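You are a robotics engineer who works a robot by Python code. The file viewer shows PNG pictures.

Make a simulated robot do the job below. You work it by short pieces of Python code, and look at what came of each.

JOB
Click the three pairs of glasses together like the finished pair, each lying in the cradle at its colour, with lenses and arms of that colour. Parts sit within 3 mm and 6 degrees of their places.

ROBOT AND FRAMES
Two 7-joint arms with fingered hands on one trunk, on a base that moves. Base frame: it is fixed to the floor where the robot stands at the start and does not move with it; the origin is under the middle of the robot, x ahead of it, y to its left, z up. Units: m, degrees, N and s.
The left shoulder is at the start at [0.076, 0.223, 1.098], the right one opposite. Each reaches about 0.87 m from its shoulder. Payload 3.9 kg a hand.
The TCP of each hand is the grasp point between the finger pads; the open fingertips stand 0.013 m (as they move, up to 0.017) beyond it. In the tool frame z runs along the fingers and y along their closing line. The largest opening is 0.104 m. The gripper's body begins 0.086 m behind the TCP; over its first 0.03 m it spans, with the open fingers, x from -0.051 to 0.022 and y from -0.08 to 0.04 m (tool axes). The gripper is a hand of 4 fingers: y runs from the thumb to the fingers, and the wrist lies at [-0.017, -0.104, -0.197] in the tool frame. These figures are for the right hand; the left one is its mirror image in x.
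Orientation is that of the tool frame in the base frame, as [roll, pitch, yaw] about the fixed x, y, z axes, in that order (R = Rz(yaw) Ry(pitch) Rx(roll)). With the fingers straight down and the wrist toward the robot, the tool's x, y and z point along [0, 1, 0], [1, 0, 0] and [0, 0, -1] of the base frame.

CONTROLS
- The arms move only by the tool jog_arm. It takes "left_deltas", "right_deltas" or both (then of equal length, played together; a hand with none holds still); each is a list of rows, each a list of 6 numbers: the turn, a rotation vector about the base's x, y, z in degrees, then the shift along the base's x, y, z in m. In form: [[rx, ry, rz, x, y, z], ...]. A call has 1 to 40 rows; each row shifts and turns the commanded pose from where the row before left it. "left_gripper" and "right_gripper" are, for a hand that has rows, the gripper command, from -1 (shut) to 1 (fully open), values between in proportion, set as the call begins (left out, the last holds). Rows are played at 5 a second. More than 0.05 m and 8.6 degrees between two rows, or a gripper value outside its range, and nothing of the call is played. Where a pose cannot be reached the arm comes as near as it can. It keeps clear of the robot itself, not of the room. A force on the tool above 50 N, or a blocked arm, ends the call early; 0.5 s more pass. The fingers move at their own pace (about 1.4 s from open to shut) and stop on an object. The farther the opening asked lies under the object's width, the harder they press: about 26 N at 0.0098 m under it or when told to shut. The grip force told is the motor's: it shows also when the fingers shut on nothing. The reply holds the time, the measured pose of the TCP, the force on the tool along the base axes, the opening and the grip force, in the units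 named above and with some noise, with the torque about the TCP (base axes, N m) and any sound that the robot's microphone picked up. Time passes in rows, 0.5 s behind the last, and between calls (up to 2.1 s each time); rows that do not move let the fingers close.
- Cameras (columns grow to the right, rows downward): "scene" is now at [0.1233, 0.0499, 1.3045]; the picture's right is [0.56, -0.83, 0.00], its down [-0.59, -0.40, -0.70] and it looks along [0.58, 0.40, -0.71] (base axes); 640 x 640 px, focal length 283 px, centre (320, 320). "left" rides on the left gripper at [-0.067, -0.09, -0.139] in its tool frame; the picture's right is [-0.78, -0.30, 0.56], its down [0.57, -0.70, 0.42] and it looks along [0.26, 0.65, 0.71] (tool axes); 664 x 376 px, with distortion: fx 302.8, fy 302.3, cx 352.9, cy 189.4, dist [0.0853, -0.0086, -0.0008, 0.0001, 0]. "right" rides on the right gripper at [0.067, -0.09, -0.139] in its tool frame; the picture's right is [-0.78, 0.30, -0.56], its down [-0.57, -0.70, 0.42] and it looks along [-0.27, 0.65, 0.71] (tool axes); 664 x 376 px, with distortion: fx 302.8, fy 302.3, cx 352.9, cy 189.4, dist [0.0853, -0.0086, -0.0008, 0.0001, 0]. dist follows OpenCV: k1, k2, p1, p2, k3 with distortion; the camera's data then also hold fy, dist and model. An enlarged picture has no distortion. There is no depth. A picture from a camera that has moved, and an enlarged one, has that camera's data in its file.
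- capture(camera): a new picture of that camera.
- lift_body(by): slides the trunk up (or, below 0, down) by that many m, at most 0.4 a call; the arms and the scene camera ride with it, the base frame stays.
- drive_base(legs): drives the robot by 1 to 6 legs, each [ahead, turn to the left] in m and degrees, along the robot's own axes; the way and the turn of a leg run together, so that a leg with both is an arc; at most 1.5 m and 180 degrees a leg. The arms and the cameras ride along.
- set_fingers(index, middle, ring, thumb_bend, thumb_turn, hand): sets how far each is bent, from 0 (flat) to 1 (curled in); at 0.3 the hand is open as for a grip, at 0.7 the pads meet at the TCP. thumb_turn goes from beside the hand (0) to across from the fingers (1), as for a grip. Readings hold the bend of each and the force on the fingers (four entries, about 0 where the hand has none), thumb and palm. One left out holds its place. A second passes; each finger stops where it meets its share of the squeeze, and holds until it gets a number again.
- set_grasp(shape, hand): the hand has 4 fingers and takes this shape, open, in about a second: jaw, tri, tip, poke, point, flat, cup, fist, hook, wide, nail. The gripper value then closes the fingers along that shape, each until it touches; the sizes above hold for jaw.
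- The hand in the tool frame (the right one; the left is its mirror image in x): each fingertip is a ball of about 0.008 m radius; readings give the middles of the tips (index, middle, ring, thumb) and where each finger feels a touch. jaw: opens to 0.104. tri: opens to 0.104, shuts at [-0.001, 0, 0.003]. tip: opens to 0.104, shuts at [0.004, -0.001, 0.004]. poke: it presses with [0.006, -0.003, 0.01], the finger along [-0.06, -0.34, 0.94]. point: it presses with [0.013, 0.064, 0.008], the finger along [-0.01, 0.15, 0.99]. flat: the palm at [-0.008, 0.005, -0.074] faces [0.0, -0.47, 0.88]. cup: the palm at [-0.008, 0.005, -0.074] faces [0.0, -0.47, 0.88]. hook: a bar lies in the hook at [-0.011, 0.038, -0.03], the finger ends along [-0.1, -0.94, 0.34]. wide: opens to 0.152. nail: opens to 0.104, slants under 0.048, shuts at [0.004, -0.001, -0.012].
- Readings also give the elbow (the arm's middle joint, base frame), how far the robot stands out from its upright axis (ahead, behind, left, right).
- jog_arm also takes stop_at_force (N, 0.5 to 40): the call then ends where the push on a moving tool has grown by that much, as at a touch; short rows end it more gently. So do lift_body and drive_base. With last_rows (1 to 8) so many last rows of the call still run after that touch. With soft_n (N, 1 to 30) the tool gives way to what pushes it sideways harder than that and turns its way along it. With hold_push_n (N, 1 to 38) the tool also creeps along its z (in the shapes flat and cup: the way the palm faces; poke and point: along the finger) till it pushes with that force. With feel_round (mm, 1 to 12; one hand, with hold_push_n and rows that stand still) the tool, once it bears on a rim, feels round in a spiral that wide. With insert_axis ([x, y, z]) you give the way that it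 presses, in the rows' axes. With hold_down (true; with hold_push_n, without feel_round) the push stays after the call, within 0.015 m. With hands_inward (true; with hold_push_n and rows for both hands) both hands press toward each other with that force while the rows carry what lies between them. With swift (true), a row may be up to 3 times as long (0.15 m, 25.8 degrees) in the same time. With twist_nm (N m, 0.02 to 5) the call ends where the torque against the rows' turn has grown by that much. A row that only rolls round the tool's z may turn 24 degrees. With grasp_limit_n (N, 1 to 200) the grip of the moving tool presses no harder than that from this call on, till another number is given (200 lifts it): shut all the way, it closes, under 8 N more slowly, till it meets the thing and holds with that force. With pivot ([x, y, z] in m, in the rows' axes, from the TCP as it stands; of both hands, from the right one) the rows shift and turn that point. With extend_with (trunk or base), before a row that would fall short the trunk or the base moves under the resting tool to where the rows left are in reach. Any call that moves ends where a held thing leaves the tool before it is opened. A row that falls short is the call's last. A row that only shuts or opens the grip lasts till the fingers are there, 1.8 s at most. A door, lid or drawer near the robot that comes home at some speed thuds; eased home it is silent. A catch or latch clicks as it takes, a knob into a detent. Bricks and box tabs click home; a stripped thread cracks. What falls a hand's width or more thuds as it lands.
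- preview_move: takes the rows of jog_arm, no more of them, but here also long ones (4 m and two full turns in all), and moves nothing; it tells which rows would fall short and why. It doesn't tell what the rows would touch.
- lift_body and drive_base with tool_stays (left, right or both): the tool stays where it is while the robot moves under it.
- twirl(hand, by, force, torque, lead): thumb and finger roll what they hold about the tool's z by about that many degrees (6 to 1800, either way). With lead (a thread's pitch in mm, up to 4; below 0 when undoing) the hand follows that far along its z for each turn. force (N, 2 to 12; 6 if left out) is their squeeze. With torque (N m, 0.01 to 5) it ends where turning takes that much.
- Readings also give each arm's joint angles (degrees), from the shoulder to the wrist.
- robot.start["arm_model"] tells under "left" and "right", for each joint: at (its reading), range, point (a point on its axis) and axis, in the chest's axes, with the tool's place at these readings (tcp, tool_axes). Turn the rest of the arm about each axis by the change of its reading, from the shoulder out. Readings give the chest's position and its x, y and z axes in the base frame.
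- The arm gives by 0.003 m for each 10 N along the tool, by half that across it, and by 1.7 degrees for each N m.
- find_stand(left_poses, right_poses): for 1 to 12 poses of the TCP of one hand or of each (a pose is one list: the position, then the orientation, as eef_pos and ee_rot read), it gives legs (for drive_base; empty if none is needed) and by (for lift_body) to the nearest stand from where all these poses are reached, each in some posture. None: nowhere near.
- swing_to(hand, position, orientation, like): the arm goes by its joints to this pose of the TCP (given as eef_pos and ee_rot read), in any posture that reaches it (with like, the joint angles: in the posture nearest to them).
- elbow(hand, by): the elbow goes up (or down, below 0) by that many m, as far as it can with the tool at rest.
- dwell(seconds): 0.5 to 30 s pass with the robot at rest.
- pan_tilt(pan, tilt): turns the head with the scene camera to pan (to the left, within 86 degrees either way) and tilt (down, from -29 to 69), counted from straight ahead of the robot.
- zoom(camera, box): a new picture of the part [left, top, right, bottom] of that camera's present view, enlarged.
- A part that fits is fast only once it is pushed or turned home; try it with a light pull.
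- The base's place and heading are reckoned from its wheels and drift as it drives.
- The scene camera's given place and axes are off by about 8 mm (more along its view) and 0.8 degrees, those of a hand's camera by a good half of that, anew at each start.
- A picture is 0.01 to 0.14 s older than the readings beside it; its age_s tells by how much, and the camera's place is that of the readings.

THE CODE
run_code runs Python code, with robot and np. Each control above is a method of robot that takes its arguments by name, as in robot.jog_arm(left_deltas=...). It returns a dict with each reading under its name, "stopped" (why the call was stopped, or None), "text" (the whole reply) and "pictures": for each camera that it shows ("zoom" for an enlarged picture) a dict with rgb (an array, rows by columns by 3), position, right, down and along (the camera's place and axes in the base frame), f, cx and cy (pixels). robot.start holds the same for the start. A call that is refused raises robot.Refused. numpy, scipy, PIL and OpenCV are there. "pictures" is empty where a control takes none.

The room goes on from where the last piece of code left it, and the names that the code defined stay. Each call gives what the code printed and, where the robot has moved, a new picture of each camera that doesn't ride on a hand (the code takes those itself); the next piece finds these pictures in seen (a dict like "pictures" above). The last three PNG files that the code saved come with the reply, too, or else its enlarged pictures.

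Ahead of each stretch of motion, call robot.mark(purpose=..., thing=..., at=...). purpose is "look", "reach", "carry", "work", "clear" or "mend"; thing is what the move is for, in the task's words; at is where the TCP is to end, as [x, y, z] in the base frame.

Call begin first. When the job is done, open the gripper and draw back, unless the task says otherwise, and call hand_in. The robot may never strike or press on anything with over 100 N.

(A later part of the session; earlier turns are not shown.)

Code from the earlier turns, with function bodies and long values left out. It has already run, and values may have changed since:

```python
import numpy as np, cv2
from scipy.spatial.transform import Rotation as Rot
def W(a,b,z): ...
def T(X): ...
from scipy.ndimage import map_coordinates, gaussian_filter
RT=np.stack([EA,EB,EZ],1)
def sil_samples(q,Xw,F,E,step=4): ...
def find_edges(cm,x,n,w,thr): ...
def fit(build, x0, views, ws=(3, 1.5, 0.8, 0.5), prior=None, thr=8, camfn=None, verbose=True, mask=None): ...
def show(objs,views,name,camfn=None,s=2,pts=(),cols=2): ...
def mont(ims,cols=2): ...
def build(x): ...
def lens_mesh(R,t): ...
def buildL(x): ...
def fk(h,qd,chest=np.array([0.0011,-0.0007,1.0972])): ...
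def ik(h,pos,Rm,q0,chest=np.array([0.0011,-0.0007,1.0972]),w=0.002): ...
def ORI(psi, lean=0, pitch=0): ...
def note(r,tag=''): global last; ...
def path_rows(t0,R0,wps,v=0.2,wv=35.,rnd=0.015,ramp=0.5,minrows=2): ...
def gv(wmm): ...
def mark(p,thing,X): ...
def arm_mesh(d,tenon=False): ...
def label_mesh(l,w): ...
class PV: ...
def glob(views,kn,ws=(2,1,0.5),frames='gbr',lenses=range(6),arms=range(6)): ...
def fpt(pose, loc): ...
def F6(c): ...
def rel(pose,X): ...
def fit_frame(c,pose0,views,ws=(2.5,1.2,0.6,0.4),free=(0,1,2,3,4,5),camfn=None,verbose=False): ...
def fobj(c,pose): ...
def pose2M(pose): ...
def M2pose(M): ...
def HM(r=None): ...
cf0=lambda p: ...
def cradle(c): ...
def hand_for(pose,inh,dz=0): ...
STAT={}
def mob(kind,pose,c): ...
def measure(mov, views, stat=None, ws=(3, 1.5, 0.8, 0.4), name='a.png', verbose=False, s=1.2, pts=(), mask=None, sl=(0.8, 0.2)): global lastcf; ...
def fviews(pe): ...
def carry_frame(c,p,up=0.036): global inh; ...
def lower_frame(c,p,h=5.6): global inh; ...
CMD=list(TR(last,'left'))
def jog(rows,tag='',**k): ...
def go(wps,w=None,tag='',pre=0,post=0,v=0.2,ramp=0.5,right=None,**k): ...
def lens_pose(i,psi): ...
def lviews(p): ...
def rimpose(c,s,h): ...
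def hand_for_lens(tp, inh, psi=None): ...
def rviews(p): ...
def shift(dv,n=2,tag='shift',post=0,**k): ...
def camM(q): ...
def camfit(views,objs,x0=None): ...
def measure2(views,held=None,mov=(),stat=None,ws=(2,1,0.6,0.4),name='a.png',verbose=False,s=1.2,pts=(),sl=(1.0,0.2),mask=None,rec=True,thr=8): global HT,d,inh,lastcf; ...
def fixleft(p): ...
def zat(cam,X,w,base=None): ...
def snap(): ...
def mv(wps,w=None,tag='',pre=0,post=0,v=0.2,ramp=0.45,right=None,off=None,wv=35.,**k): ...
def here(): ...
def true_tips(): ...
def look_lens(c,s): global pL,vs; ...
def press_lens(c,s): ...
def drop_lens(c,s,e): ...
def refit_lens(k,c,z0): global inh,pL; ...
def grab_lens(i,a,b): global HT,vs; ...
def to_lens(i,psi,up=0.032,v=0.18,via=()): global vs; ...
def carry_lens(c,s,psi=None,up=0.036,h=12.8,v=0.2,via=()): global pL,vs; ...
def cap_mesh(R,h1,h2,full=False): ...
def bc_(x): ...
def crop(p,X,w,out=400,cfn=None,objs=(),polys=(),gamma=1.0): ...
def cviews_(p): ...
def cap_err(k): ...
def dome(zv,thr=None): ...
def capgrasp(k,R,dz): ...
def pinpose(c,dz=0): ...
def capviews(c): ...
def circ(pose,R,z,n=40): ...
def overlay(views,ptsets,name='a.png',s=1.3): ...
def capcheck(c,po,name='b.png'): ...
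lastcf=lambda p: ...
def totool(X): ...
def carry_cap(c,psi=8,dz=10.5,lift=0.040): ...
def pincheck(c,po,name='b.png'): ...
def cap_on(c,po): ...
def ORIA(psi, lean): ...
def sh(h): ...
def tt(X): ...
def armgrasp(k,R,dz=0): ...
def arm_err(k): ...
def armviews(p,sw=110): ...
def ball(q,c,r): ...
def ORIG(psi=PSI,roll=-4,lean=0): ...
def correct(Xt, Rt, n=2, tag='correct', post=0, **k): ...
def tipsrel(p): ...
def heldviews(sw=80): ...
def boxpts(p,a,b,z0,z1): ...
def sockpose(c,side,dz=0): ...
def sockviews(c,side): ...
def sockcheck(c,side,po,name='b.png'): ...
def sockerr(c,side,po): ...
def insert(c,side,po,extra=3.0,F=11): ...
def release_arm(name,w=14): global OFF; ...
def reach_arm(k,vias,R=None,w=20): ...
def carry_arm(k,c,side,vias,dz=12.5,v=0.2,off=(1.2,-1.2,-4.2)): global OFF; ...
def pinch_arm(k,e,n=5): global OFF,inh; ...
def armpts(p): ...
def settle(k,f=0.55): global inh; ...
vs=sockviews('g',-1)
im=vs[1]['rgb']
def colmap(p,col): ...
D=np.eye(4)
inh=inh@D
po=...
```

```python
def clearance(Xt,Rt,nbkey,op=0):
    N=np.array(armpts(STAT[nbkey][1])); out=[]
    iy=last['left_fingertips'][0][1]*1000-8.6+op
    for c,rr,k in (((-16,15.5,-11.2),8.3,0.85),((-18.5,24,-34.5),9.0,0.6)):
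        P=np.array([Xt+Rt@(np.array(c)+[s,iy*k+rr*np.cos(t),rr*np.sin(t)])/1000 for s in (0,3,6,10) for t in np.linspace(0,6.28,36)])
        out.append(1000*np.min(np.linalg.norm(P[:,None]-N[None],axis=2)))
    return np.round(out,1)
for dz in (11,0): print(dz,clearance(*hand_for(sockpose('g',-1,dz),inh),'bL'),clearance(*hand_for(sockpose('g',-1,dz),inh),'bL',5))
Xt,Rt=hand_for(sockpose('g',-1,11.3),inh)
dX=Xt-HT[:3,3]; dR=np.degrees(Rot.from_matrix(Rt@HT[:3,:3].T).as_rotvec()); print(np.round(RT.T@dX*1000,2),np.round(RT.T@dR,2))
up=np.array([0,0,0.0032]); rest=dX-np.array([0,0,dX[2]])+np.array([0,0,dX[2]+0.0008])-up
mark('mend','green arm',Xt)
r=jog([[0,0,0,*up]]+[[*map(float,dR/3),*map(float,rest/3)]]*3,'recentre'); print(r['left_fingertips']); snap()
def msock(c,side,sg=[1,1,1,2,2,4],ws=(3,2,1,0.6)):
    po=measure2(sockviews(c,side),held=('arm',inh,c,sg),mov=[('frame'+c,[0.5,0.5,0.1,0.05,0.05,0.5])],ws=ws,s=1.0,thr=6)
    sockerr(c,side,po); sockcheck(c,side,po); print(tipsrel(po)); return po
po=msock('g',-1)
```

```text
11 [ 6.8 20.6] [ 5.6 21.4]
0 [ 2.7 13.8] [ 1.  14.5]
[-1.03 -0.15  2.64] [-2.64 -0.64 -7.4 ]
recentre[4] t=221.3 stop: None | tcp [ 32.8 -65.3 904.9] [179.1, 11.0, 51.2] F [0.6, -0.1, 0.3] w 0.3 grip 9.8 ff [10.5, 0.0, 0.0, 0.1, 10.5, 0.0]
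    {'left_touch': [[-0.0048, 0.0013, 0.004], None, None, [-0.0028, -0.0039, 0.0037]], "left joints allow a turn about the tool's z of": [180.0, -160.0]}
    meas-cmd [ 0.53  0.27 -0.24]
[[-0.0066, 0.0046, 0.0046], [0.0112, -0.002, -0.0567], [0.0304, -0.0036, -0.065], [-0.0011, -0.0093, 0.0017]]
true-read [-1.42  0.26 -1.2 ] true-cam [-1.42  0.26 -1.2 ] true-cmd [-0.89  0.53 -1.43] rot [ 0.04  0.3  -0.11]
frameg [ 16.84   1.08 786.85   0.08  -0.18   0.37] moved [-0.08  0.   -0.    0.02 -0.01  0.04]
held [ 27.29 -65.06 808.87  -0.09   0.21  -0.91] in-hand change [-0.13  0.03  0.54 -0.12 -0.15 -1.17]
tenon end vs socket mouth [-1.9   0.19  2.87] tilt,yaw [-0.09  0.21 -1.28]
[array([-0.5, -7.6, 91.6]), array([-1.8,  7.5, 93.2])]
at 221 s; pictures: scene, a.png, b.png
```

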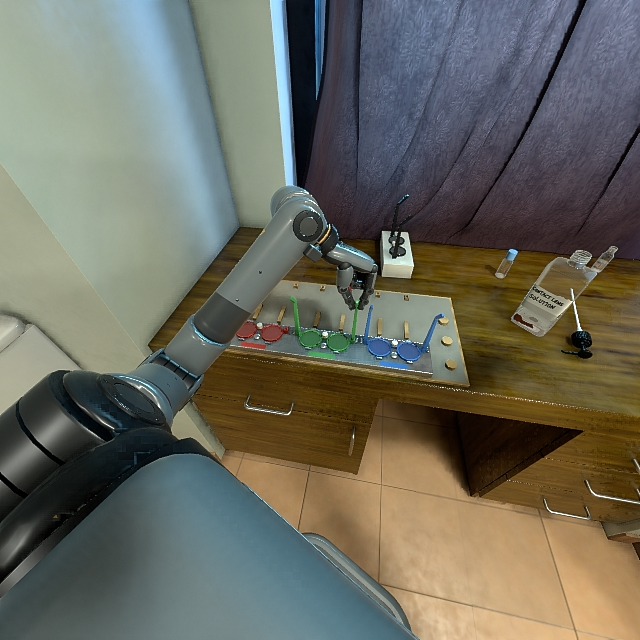

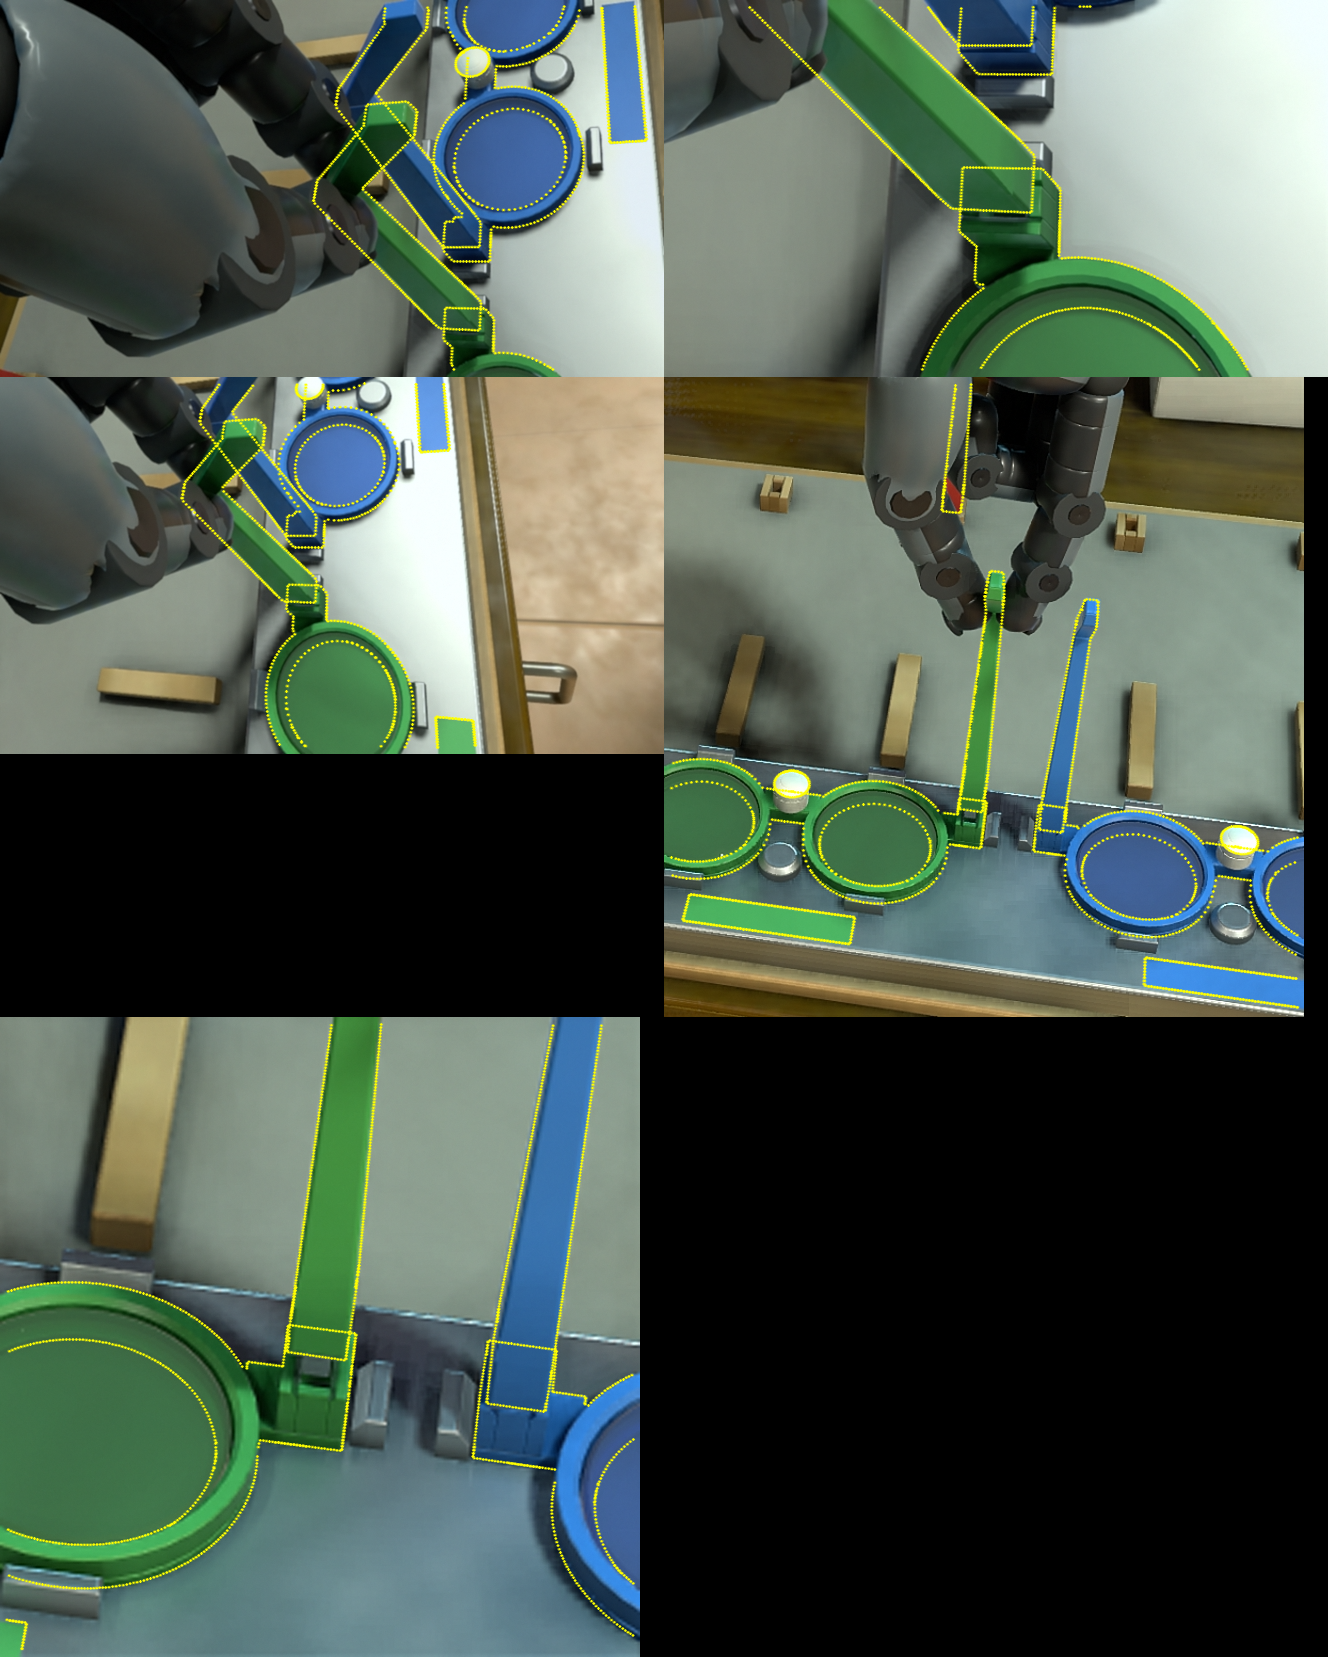

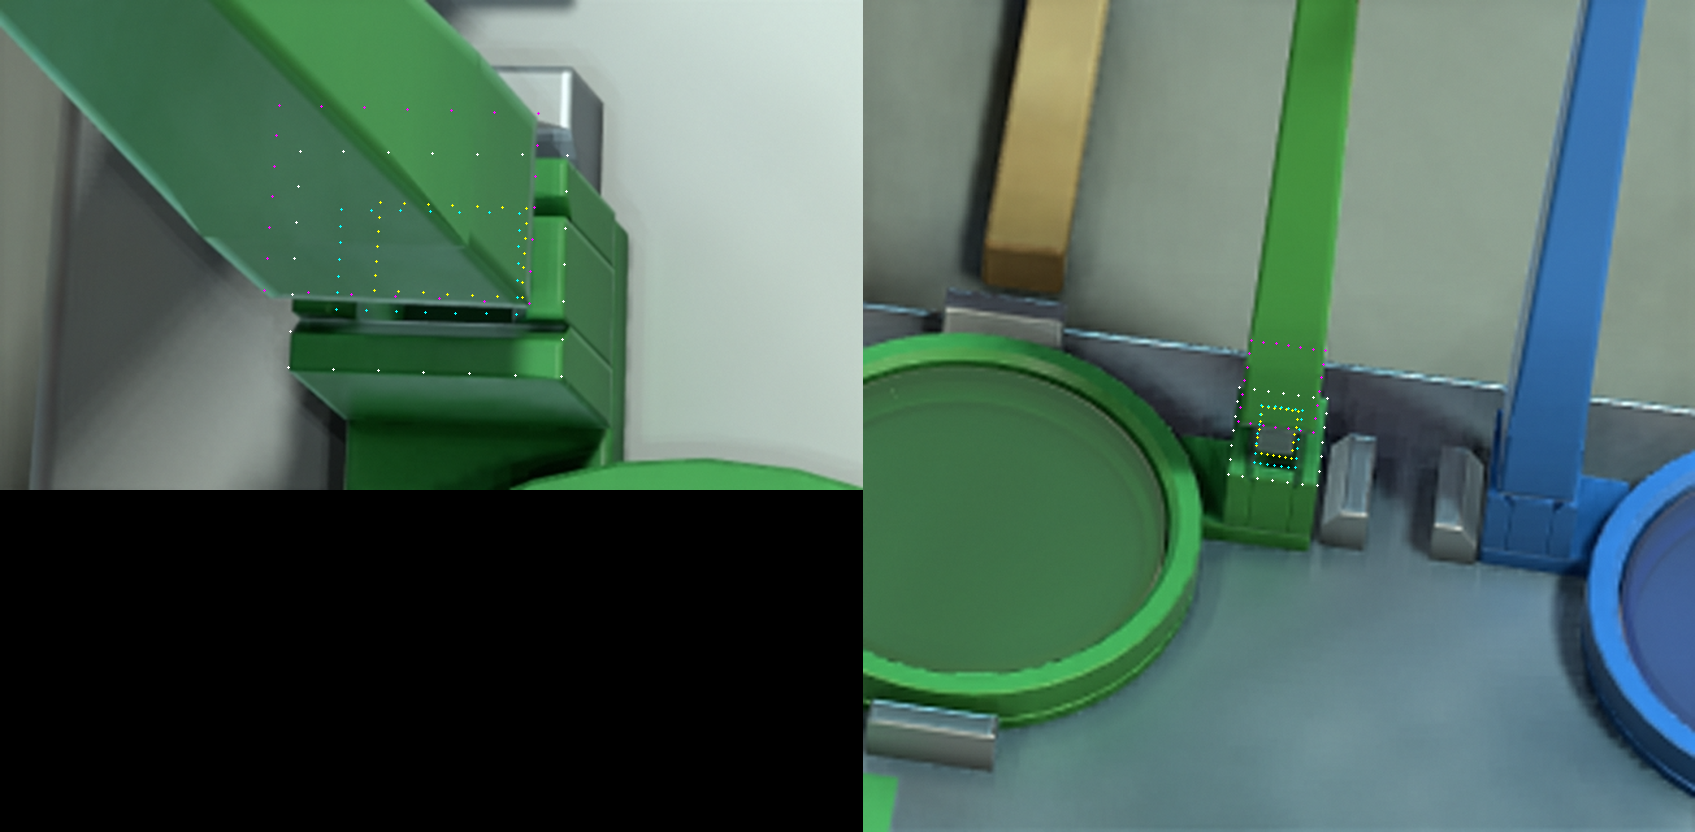

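```python
def enter(c,side,po,depth=3.0,F=4):
    dz=rel(sockpose(c,side),fpt(po,[0,0,0]))[2]; gap=dz-7.8; d1=float(np.clip(gap-2.2,0.3,3.5))
    Xt,Rt=hand_for(sockpose(c,side,dz-d1),inh)
    dX=Xt-HT[:3,3]; dR=np.degrees(Rot.from_matrix(Rt@HT[:3,:3].T).as_rotvec()); print('correct',np.round(RT.T@dX*1000,2),np.round(RT.T@dR,2))
    D=gap-d1+depth
    rows=[[*map(float,dR/2),*map(float,dX/2)]]*2+[[0,0,0,0,0,-D*x/1000] for x in (0.25,0.4,0.35)]
    mark('work',{'r':'red','g':'green','b':'blue'}[c]+' arm',hand_for(sockpose(c,side),inh)[0])
    r=jog(rows,'enter',stop_at_force=F); print(r['left_fingertips']); snap()
    return msock(c,side,sg=[1,1,1,2,2,3])
def press_home(c,side,po,extra=3.0,F=12):
    dz=rel(sockpose(c,side),fpt(po,[0,0,0]))[2]; D=dz+extra
    r=jog([[0,0,0,0,0,-D*x/1000] for x in (0.3,0.3,0.25,0.15)],'press',stop_at_force=F); print(r['left_fingertips']); snap()
    po=msock(c,side,sg=[1,1,2,2,2,3]); print('shoulder vs socket top',np.round(rel(sockpose(c,side),fpt(po,[0,0,0])),2)); return po
po=enter('g',-1,po)
e=rel(sockpose('g',-1),fpt(po,[0,0,-7.8]))
if not last['stopped'] and e[2]<-1 and abs(e[0])<1.3 and abs(e[1])<1: po=press_home('g',-1,po)
```

```text
correct [ 1.48 -0.26 -0.66] [ 0.09 -0.21  1.28]
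enter[5] t=222.8 stop: None | tcp [ 33.9 -65.  899.3] [179.1, 11.0, 52.7] F [0.2, 0.1, 0.5] w 0.0 grip 10.2 ff [10.0, 0.0, 0.0, 0.0, 9.9, 0.0]
    {'left_touch': [[-0.0056, 0.0011, 0.0036], None, None, [-0.0039, -0.0038, 0.0037]], "left joints allow a turn about the tool's z of": [180.0, -150.0]}
    meas-cmd [0.15 0.8  0.02]
[[-0.0066, 0.0046, 0.0046], [0.0112, -0.002, -0.0567], [0.0304, -0.0036, -0.065], [-0.0001, -0.0086, 0.0031]]
true-read [-1.24 -0.2  -1.12] true-cam [-1.24 -0.2  -1.12] true-cmd [-1.09  0.6  -1.09] rot [0.   0.56 0.09]
frameg [ 16.83   1.08 786.86   0.1   -0.19   0.4 ] moved [-0.   -0.01  0.    0.02 -0.01  0.03]
held [ 28.8  -65.37 803.19  -0.17   0.23  -0.83] in-hand change [ 0.3  -0.11 -0.16 -0.13 -0.03 -1.4 ]
tenon end vs socket mouth [-0.42 -0.13 -2.78] tilt,yaw [-0.17  0.23 -1.23]
[array([-0.6, -7.7, 91.8]), array([-1.2,  7.1, 91.8])]
press[4] t=224.1 stop: None | tcp [ 33.6 -65.9 894.2] [178.8, 10.8, 52.6] F [1.0, -0.1, 6.3] w 0.0 grip 9.5 ff [11.0, 0.1, 0.0, 0.0, 10.9, 0.0]
    {'left_touch': [[-0.0052, 0.0008, 0.0042], None, None, [-0.0027, -0.0032, 0.0033]], "left joints allow a turn about the tool's z of": [180.0, -150.0], 'heard': 'snap'}
    meas-cmd [-0.22 -0.02  2.94]
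[[-0.0066, 0.0046, 0.0046], [0.0112, -0.002, -0.0567], [0.0304, -0.0036, -0.065], [-0.0001, -0.0086, 0.0031]]
true-read [-0.93  0.32 -0.78] true-cam [-0.93  0.32 -0.78] true-cmd [-1.14  0.3   2.16] rot [-0.13  0.28  0.08]
frameg [ 16.97   1.03 786.85   0.13  -0.2    0.25] moved [ 0.14 -0.05 -0.01  0.03 -0.01 -0.16]
held [ 28.87 -65.22 799.2    0.19   0.24  -1.18] in-hand change [-0.35  0.67  0.79  0.48  0.29 -0.33]
tenon end vs socket mouth [-0.31  0.16 -6.74] tilt,yaw [ 0.19  0.24 -1.42]
[array([-0.7, -7.6, 91.1]), array([-1.4,  7.1, 91. ])]
shoulder vs socket top [-0.28  0.13  1.06]
at 224 s; pictures: scene, a.png, b.png
```

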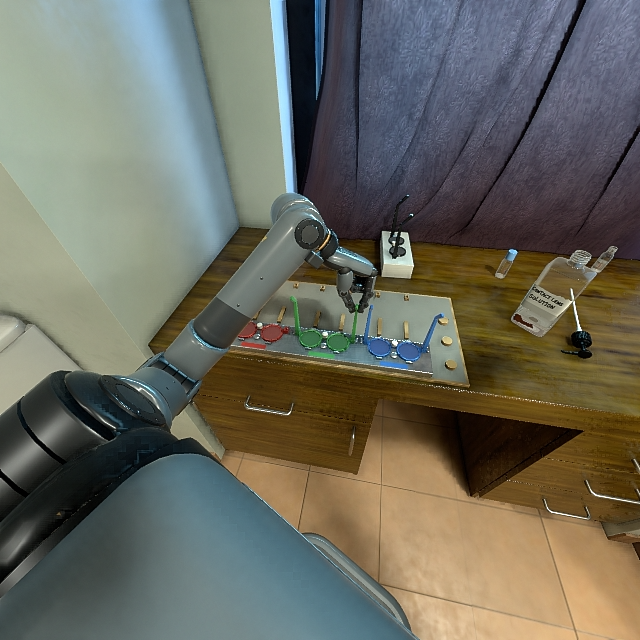

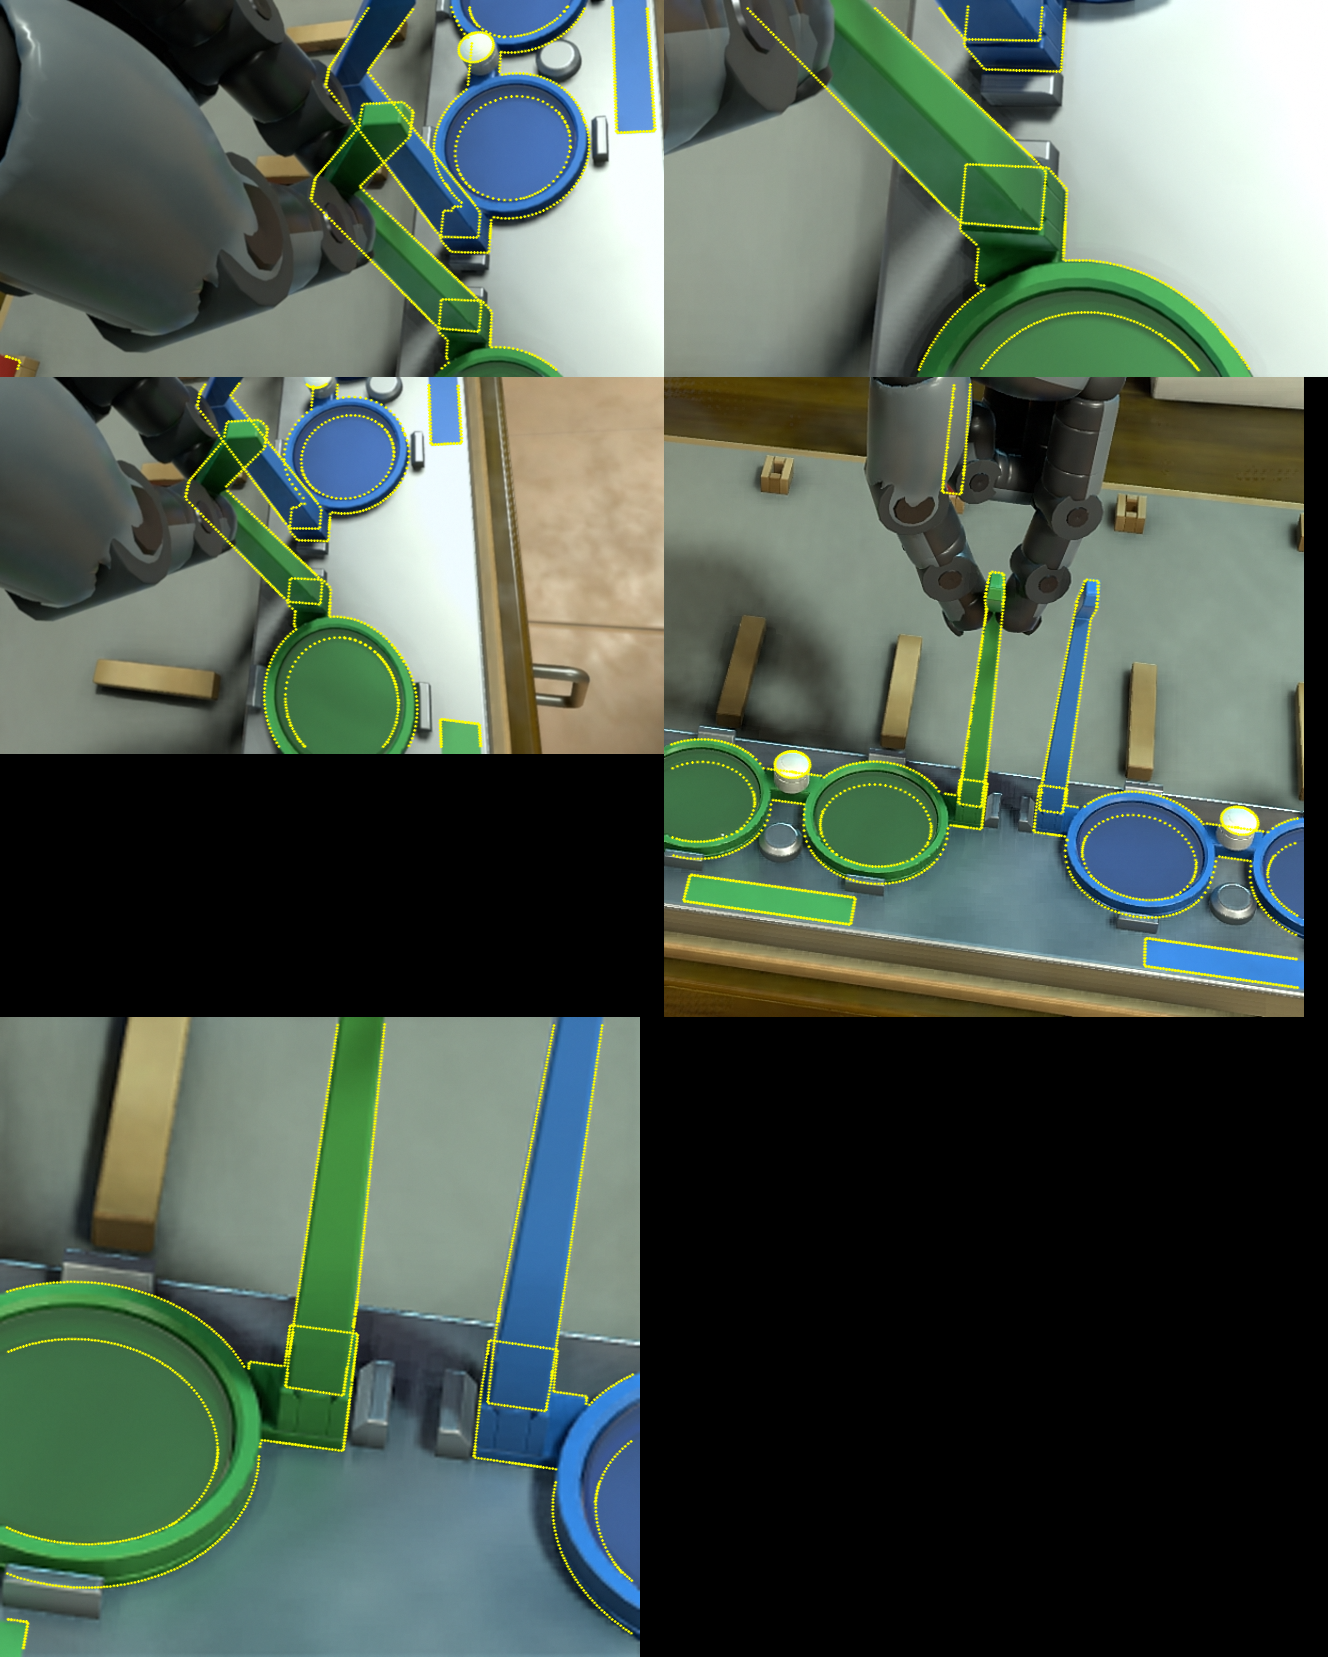

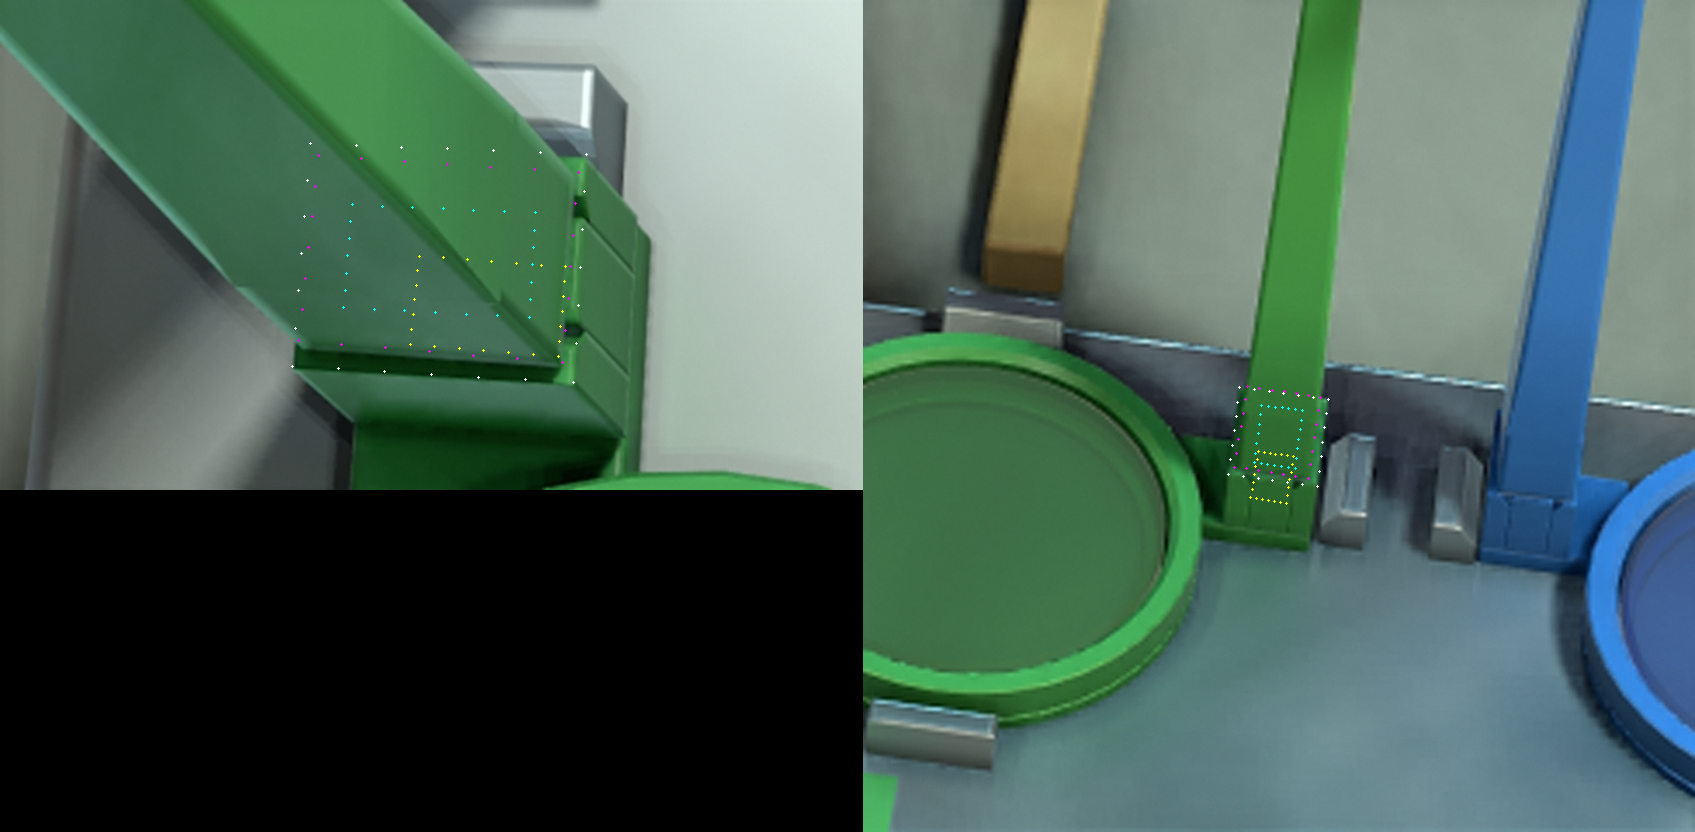

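```python
STAT['gR']=('arm',sockpose('g',-1,0.8),'g')
def release_tight(name):
    mark('clear',name,CMD[0]+RT@np.array([0.03,0,0.012]))
    rows=[[0,0,0,0,0,0.002],[0,0,0,0,0,0.001],[0.]*6,[0.]*6]+[[0,0,0,*map(float,RT@np.array(v)/1000)] for v in ([3,0,1.5],[9,0,3.5],[12,0,4],[6,0,2])]
    r=jog(rows,'open, slide off',left_gripper=gv(10)); print(r['left_fingertips']); return r
r=release_tight('green arm')
OFF=np.array([-1.0,0.3,-0.5]); RL=ORIG(60,-4.5,10)
e=reach_arm('arm3',[(W(115,-55,930),RL)],R=RL,w=20)
```

```text
open, slide off[8] t=226.1 stop: None | tcp [ 63.9 -66.2 903. ] [179.1, 10.9, 52.6] F [-0.2, -0.3, -0.1] w 9.1 grip 0.2 ff [0.0, 0.0, 0.0, 0.1, 0.0, 0.0]
    {"left joints allow a turn about the tool's z of": [170.0, -160.0]}
    meas-cmd [ 0.14 -0.34 -2.26]
[[-0.0084, 0.0112, 0.0037], [0.0115, -0.0029, -0.0463], [0.0305, -0.0064, -0.0532], [0.0004, -0.0142, 0.0028]]
to arm3[10] t=228.4 stop: None | tcp [231.4 -39.1 874.9] [-178.5, 11.2, 55.1] F [0.2, -0.2, -0.5] w 19.1 grip 0.0 ff [0.0, 0.1, 0.0, 0.1, 0.0, 0.1]
    {"left joints allow a turn about the tool's z of": [20.0, -130.0]}
    meas-cmd [ 0.18 -0.99 -1.5 ]
    read-target [ 1.18 -1.29 -1.  ] elbow [-107.  154.  988.] chest z 1.096 [47.7, 41.0, -6.2, 63.9, 67.6, -86.0, -25.5]
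[[-0.0082, 0.0167, 0.004], [0.0115, -0.0029, -0.0463], [0.0305, -0.0064, -0.0532], [-0.0005, -0.0174, 0.0022]]
true-read [-1.22  0.81  0.36] true-cam [-1.22  0.81  0.36] true-cmd [-1.04 -0.18 -1.14] rot [0.   0.51 0.2 ]
arm3 [226.05 -38.15 779.48   0.19   0.72  -0.71] moved [-0.03  0.31 -0.07  0.16  0.42 -1.39]
err [-0.7135 -0.5228 -0.532 ]
at 228 s; pictures: scene, a.png
```

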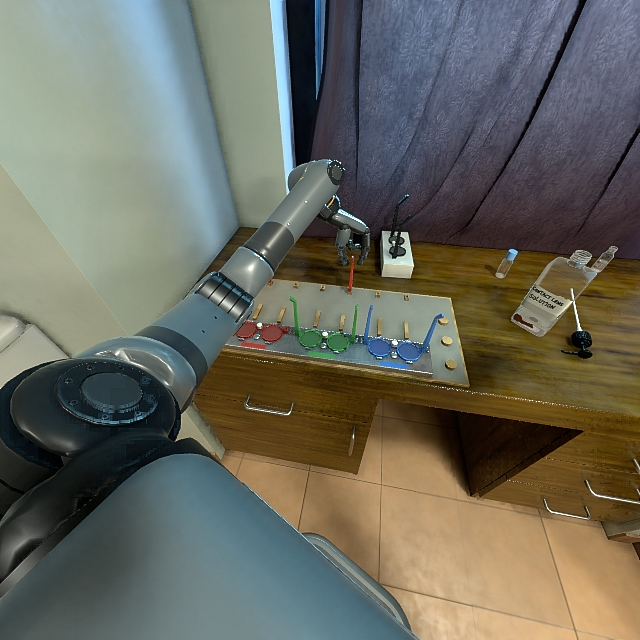

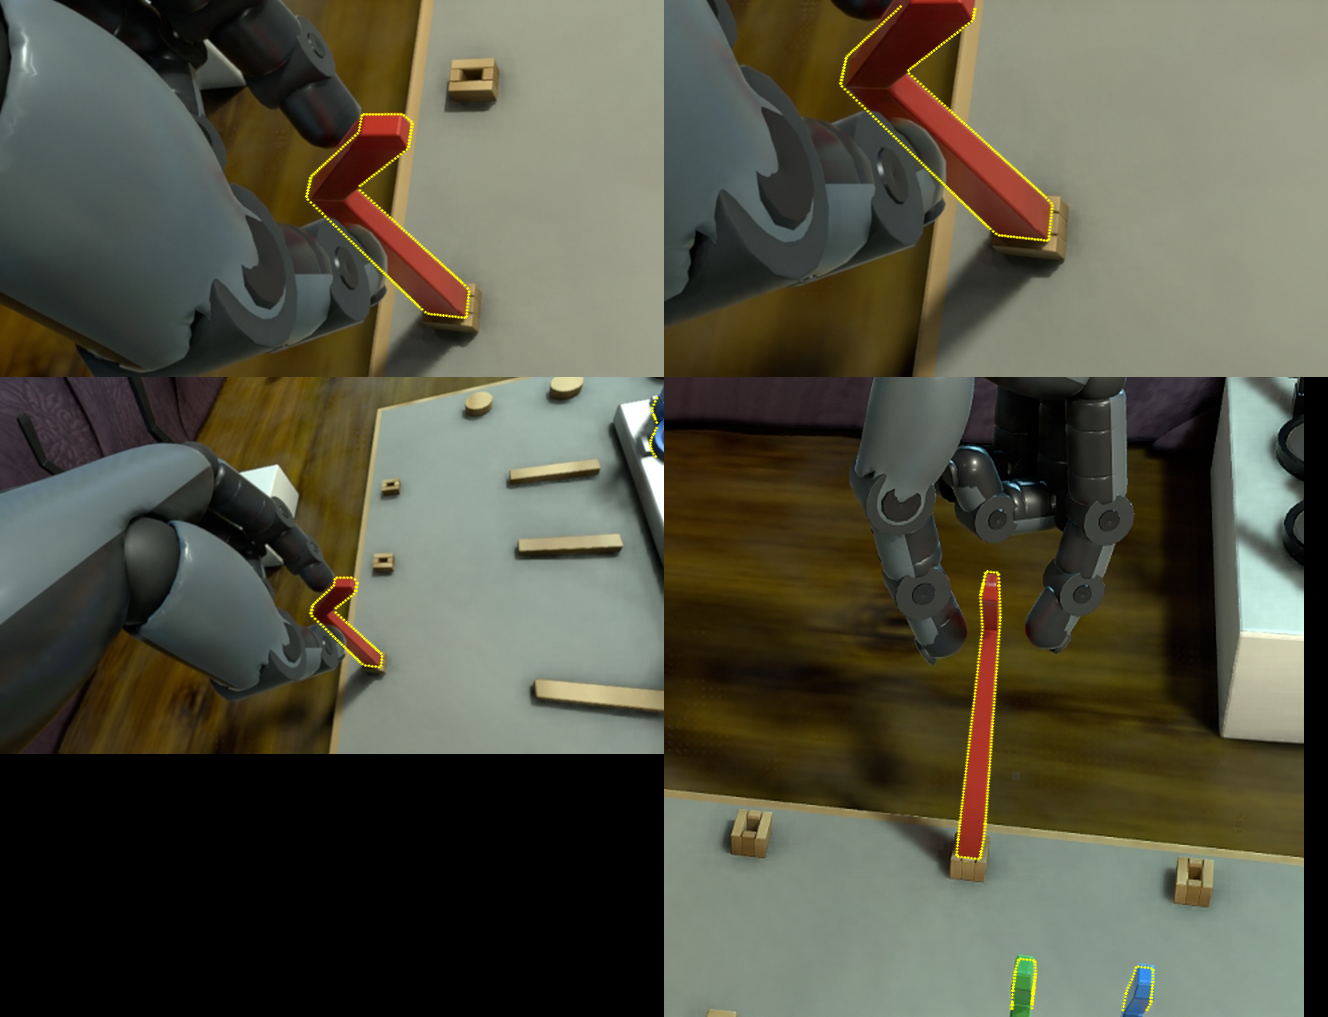

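```python
def carry_arm(k,c,side,vias,dz=12,v=0.2,off=(1.2,-1.2,-4.2)):
    global OFF
    STAT.pop(k); Xh,Rh=hand_for(sockpose(c,side,dz),inh)
    mark('carry',{'r':'red','g':'green','b':'blue'}[c]+' arm',Xh-np.array([0,0,dz/1000]))
    OFF=np.array(off); X0=CMD[0]+RT@OFF/1000; R0=CMD[1].copy()
    wps=[(X0+np.array([0,0,0.016]),R0,0.035),(X0+RT@np.array([-6,0,40])/1000,R0,0.09)]+[(Xh+RT@np.array(p)/1000,Rh) for p in vias]+[(Xh+RT@np.array([16,0,12])/1000,Rh),(Xh,Rh,0.06)]
    r=mv(wps,tag='arm over socket',v=v,ramp=0.4); print(r['left_fingertips']); snap()
    return msock(c,side)
if pinch_arm('arm3',e+np.array([-0.3,0,0]),4):
    settle('arm3',0.4); po=carry_arm('arm3','r',-1,[(60,3,12)],dz=12.5,off=(-0.5,0.4,-0.6))
```

```text
pinch[5] t=229.9 stop: None | tcp [233.1 -36.4 875.3] [-178.6, 11.2, 55.1] F [-0.5, -0.9, 0.6] w 1.2 grip 9.9 ff [7.6, 0.1, 0.1, 0.0, 7.7, 0.1]
    {'left_mean force': [0.01, -0.09, 0.38], 'left_touch': [[-0.0037, 0.0002, 0.0041], None, None, [-0.0016, -0.0045, 0.0026]], "left joints allow a turn about the tool's z of": [20.0, -130.0]}
    meas-cmd [ 0.81  1.15 -1.63]
[[-0.007, 0.0034, 0.0042], [0.0108, -0.0024, -0.0488], [0.0296, -0.0073, -0.0569], [0.001, -0.0093, 0.0021]]
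true-read [-1.32 -0.83 -1.  ] true-cam [-1.32 -0.83 -1.  ] true-cmd [-0.51  0.33 -2.63] rot [-0.03  0.45  0.16]
arm3 [226.3  -38.09 779.45  -0.9    0.76  -2.27] moved [ 0.25  0.05 -0.02 -1.09  0.04 -1.56]
tips [array([-0.5, -7.4, 91.9]), array([-0.4,  7.8, 92.9])]
arm over socket[14] t=233.0 stop: None | tcp [ 36.   96.2 905. ] [-177.9, 10.6, 56.7] F [-0.2, 0.6, 0.2] w 0.4 grip 10.0 ff [8.9, 0.0, 0.1, 0.0, 8.9, 0.0]
    {'left_touch': [[-0.0037, 0.0001, 0.0034], None, None, [-0.0026, -0.0037, 0.0031]], "left joints allow a turn about the tool's z of": [170.0, -170.0]}
    meas-cmd [ 0.16  0.58 -1.45]
    read-target [ 0.66  0.18 -0.85] elbow [-258.  301.  917.] chest z 1.0963 [1.1, 49.0, 25.2, 119.9, 80.8, -97.7, -11.1]
[[-0.0072, 0.0051, 0.0042], [0.0106, -0.0028, -0.057], [0.0302, -0.0049, -0.0652], [0.001, -0.0093, 0.0021]]
true-read [-0.55 -0.49 -0.42] true-cam [-0.55 -0.49 -0.42] true-cmd [-0.39  0.1  -1.87] rot [-0.06  0.61 -0.05]
framer [ 18.54 162.9  786.86   0.03  -0.17   0.55] moved [-0.05  0.07 -0.13  0.06 -0.   -0.06]
held [ 30.68  97.61 809.62   0.67   0.76  -1.4 ] in-hand change [ 0.44  1.45 -0.1   0.75  0.14 -1.95]
tenon end vs socket mouth [-0.47  1.1   3.57] tilt,yaw [ 0.67  0.76 -1.94]
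[array([-0.3, -9.2, 92.1]), array([-1.1,  7.5, 93. ])]
at 233 s; pictures: scene, c.png, a.png, b.png
```

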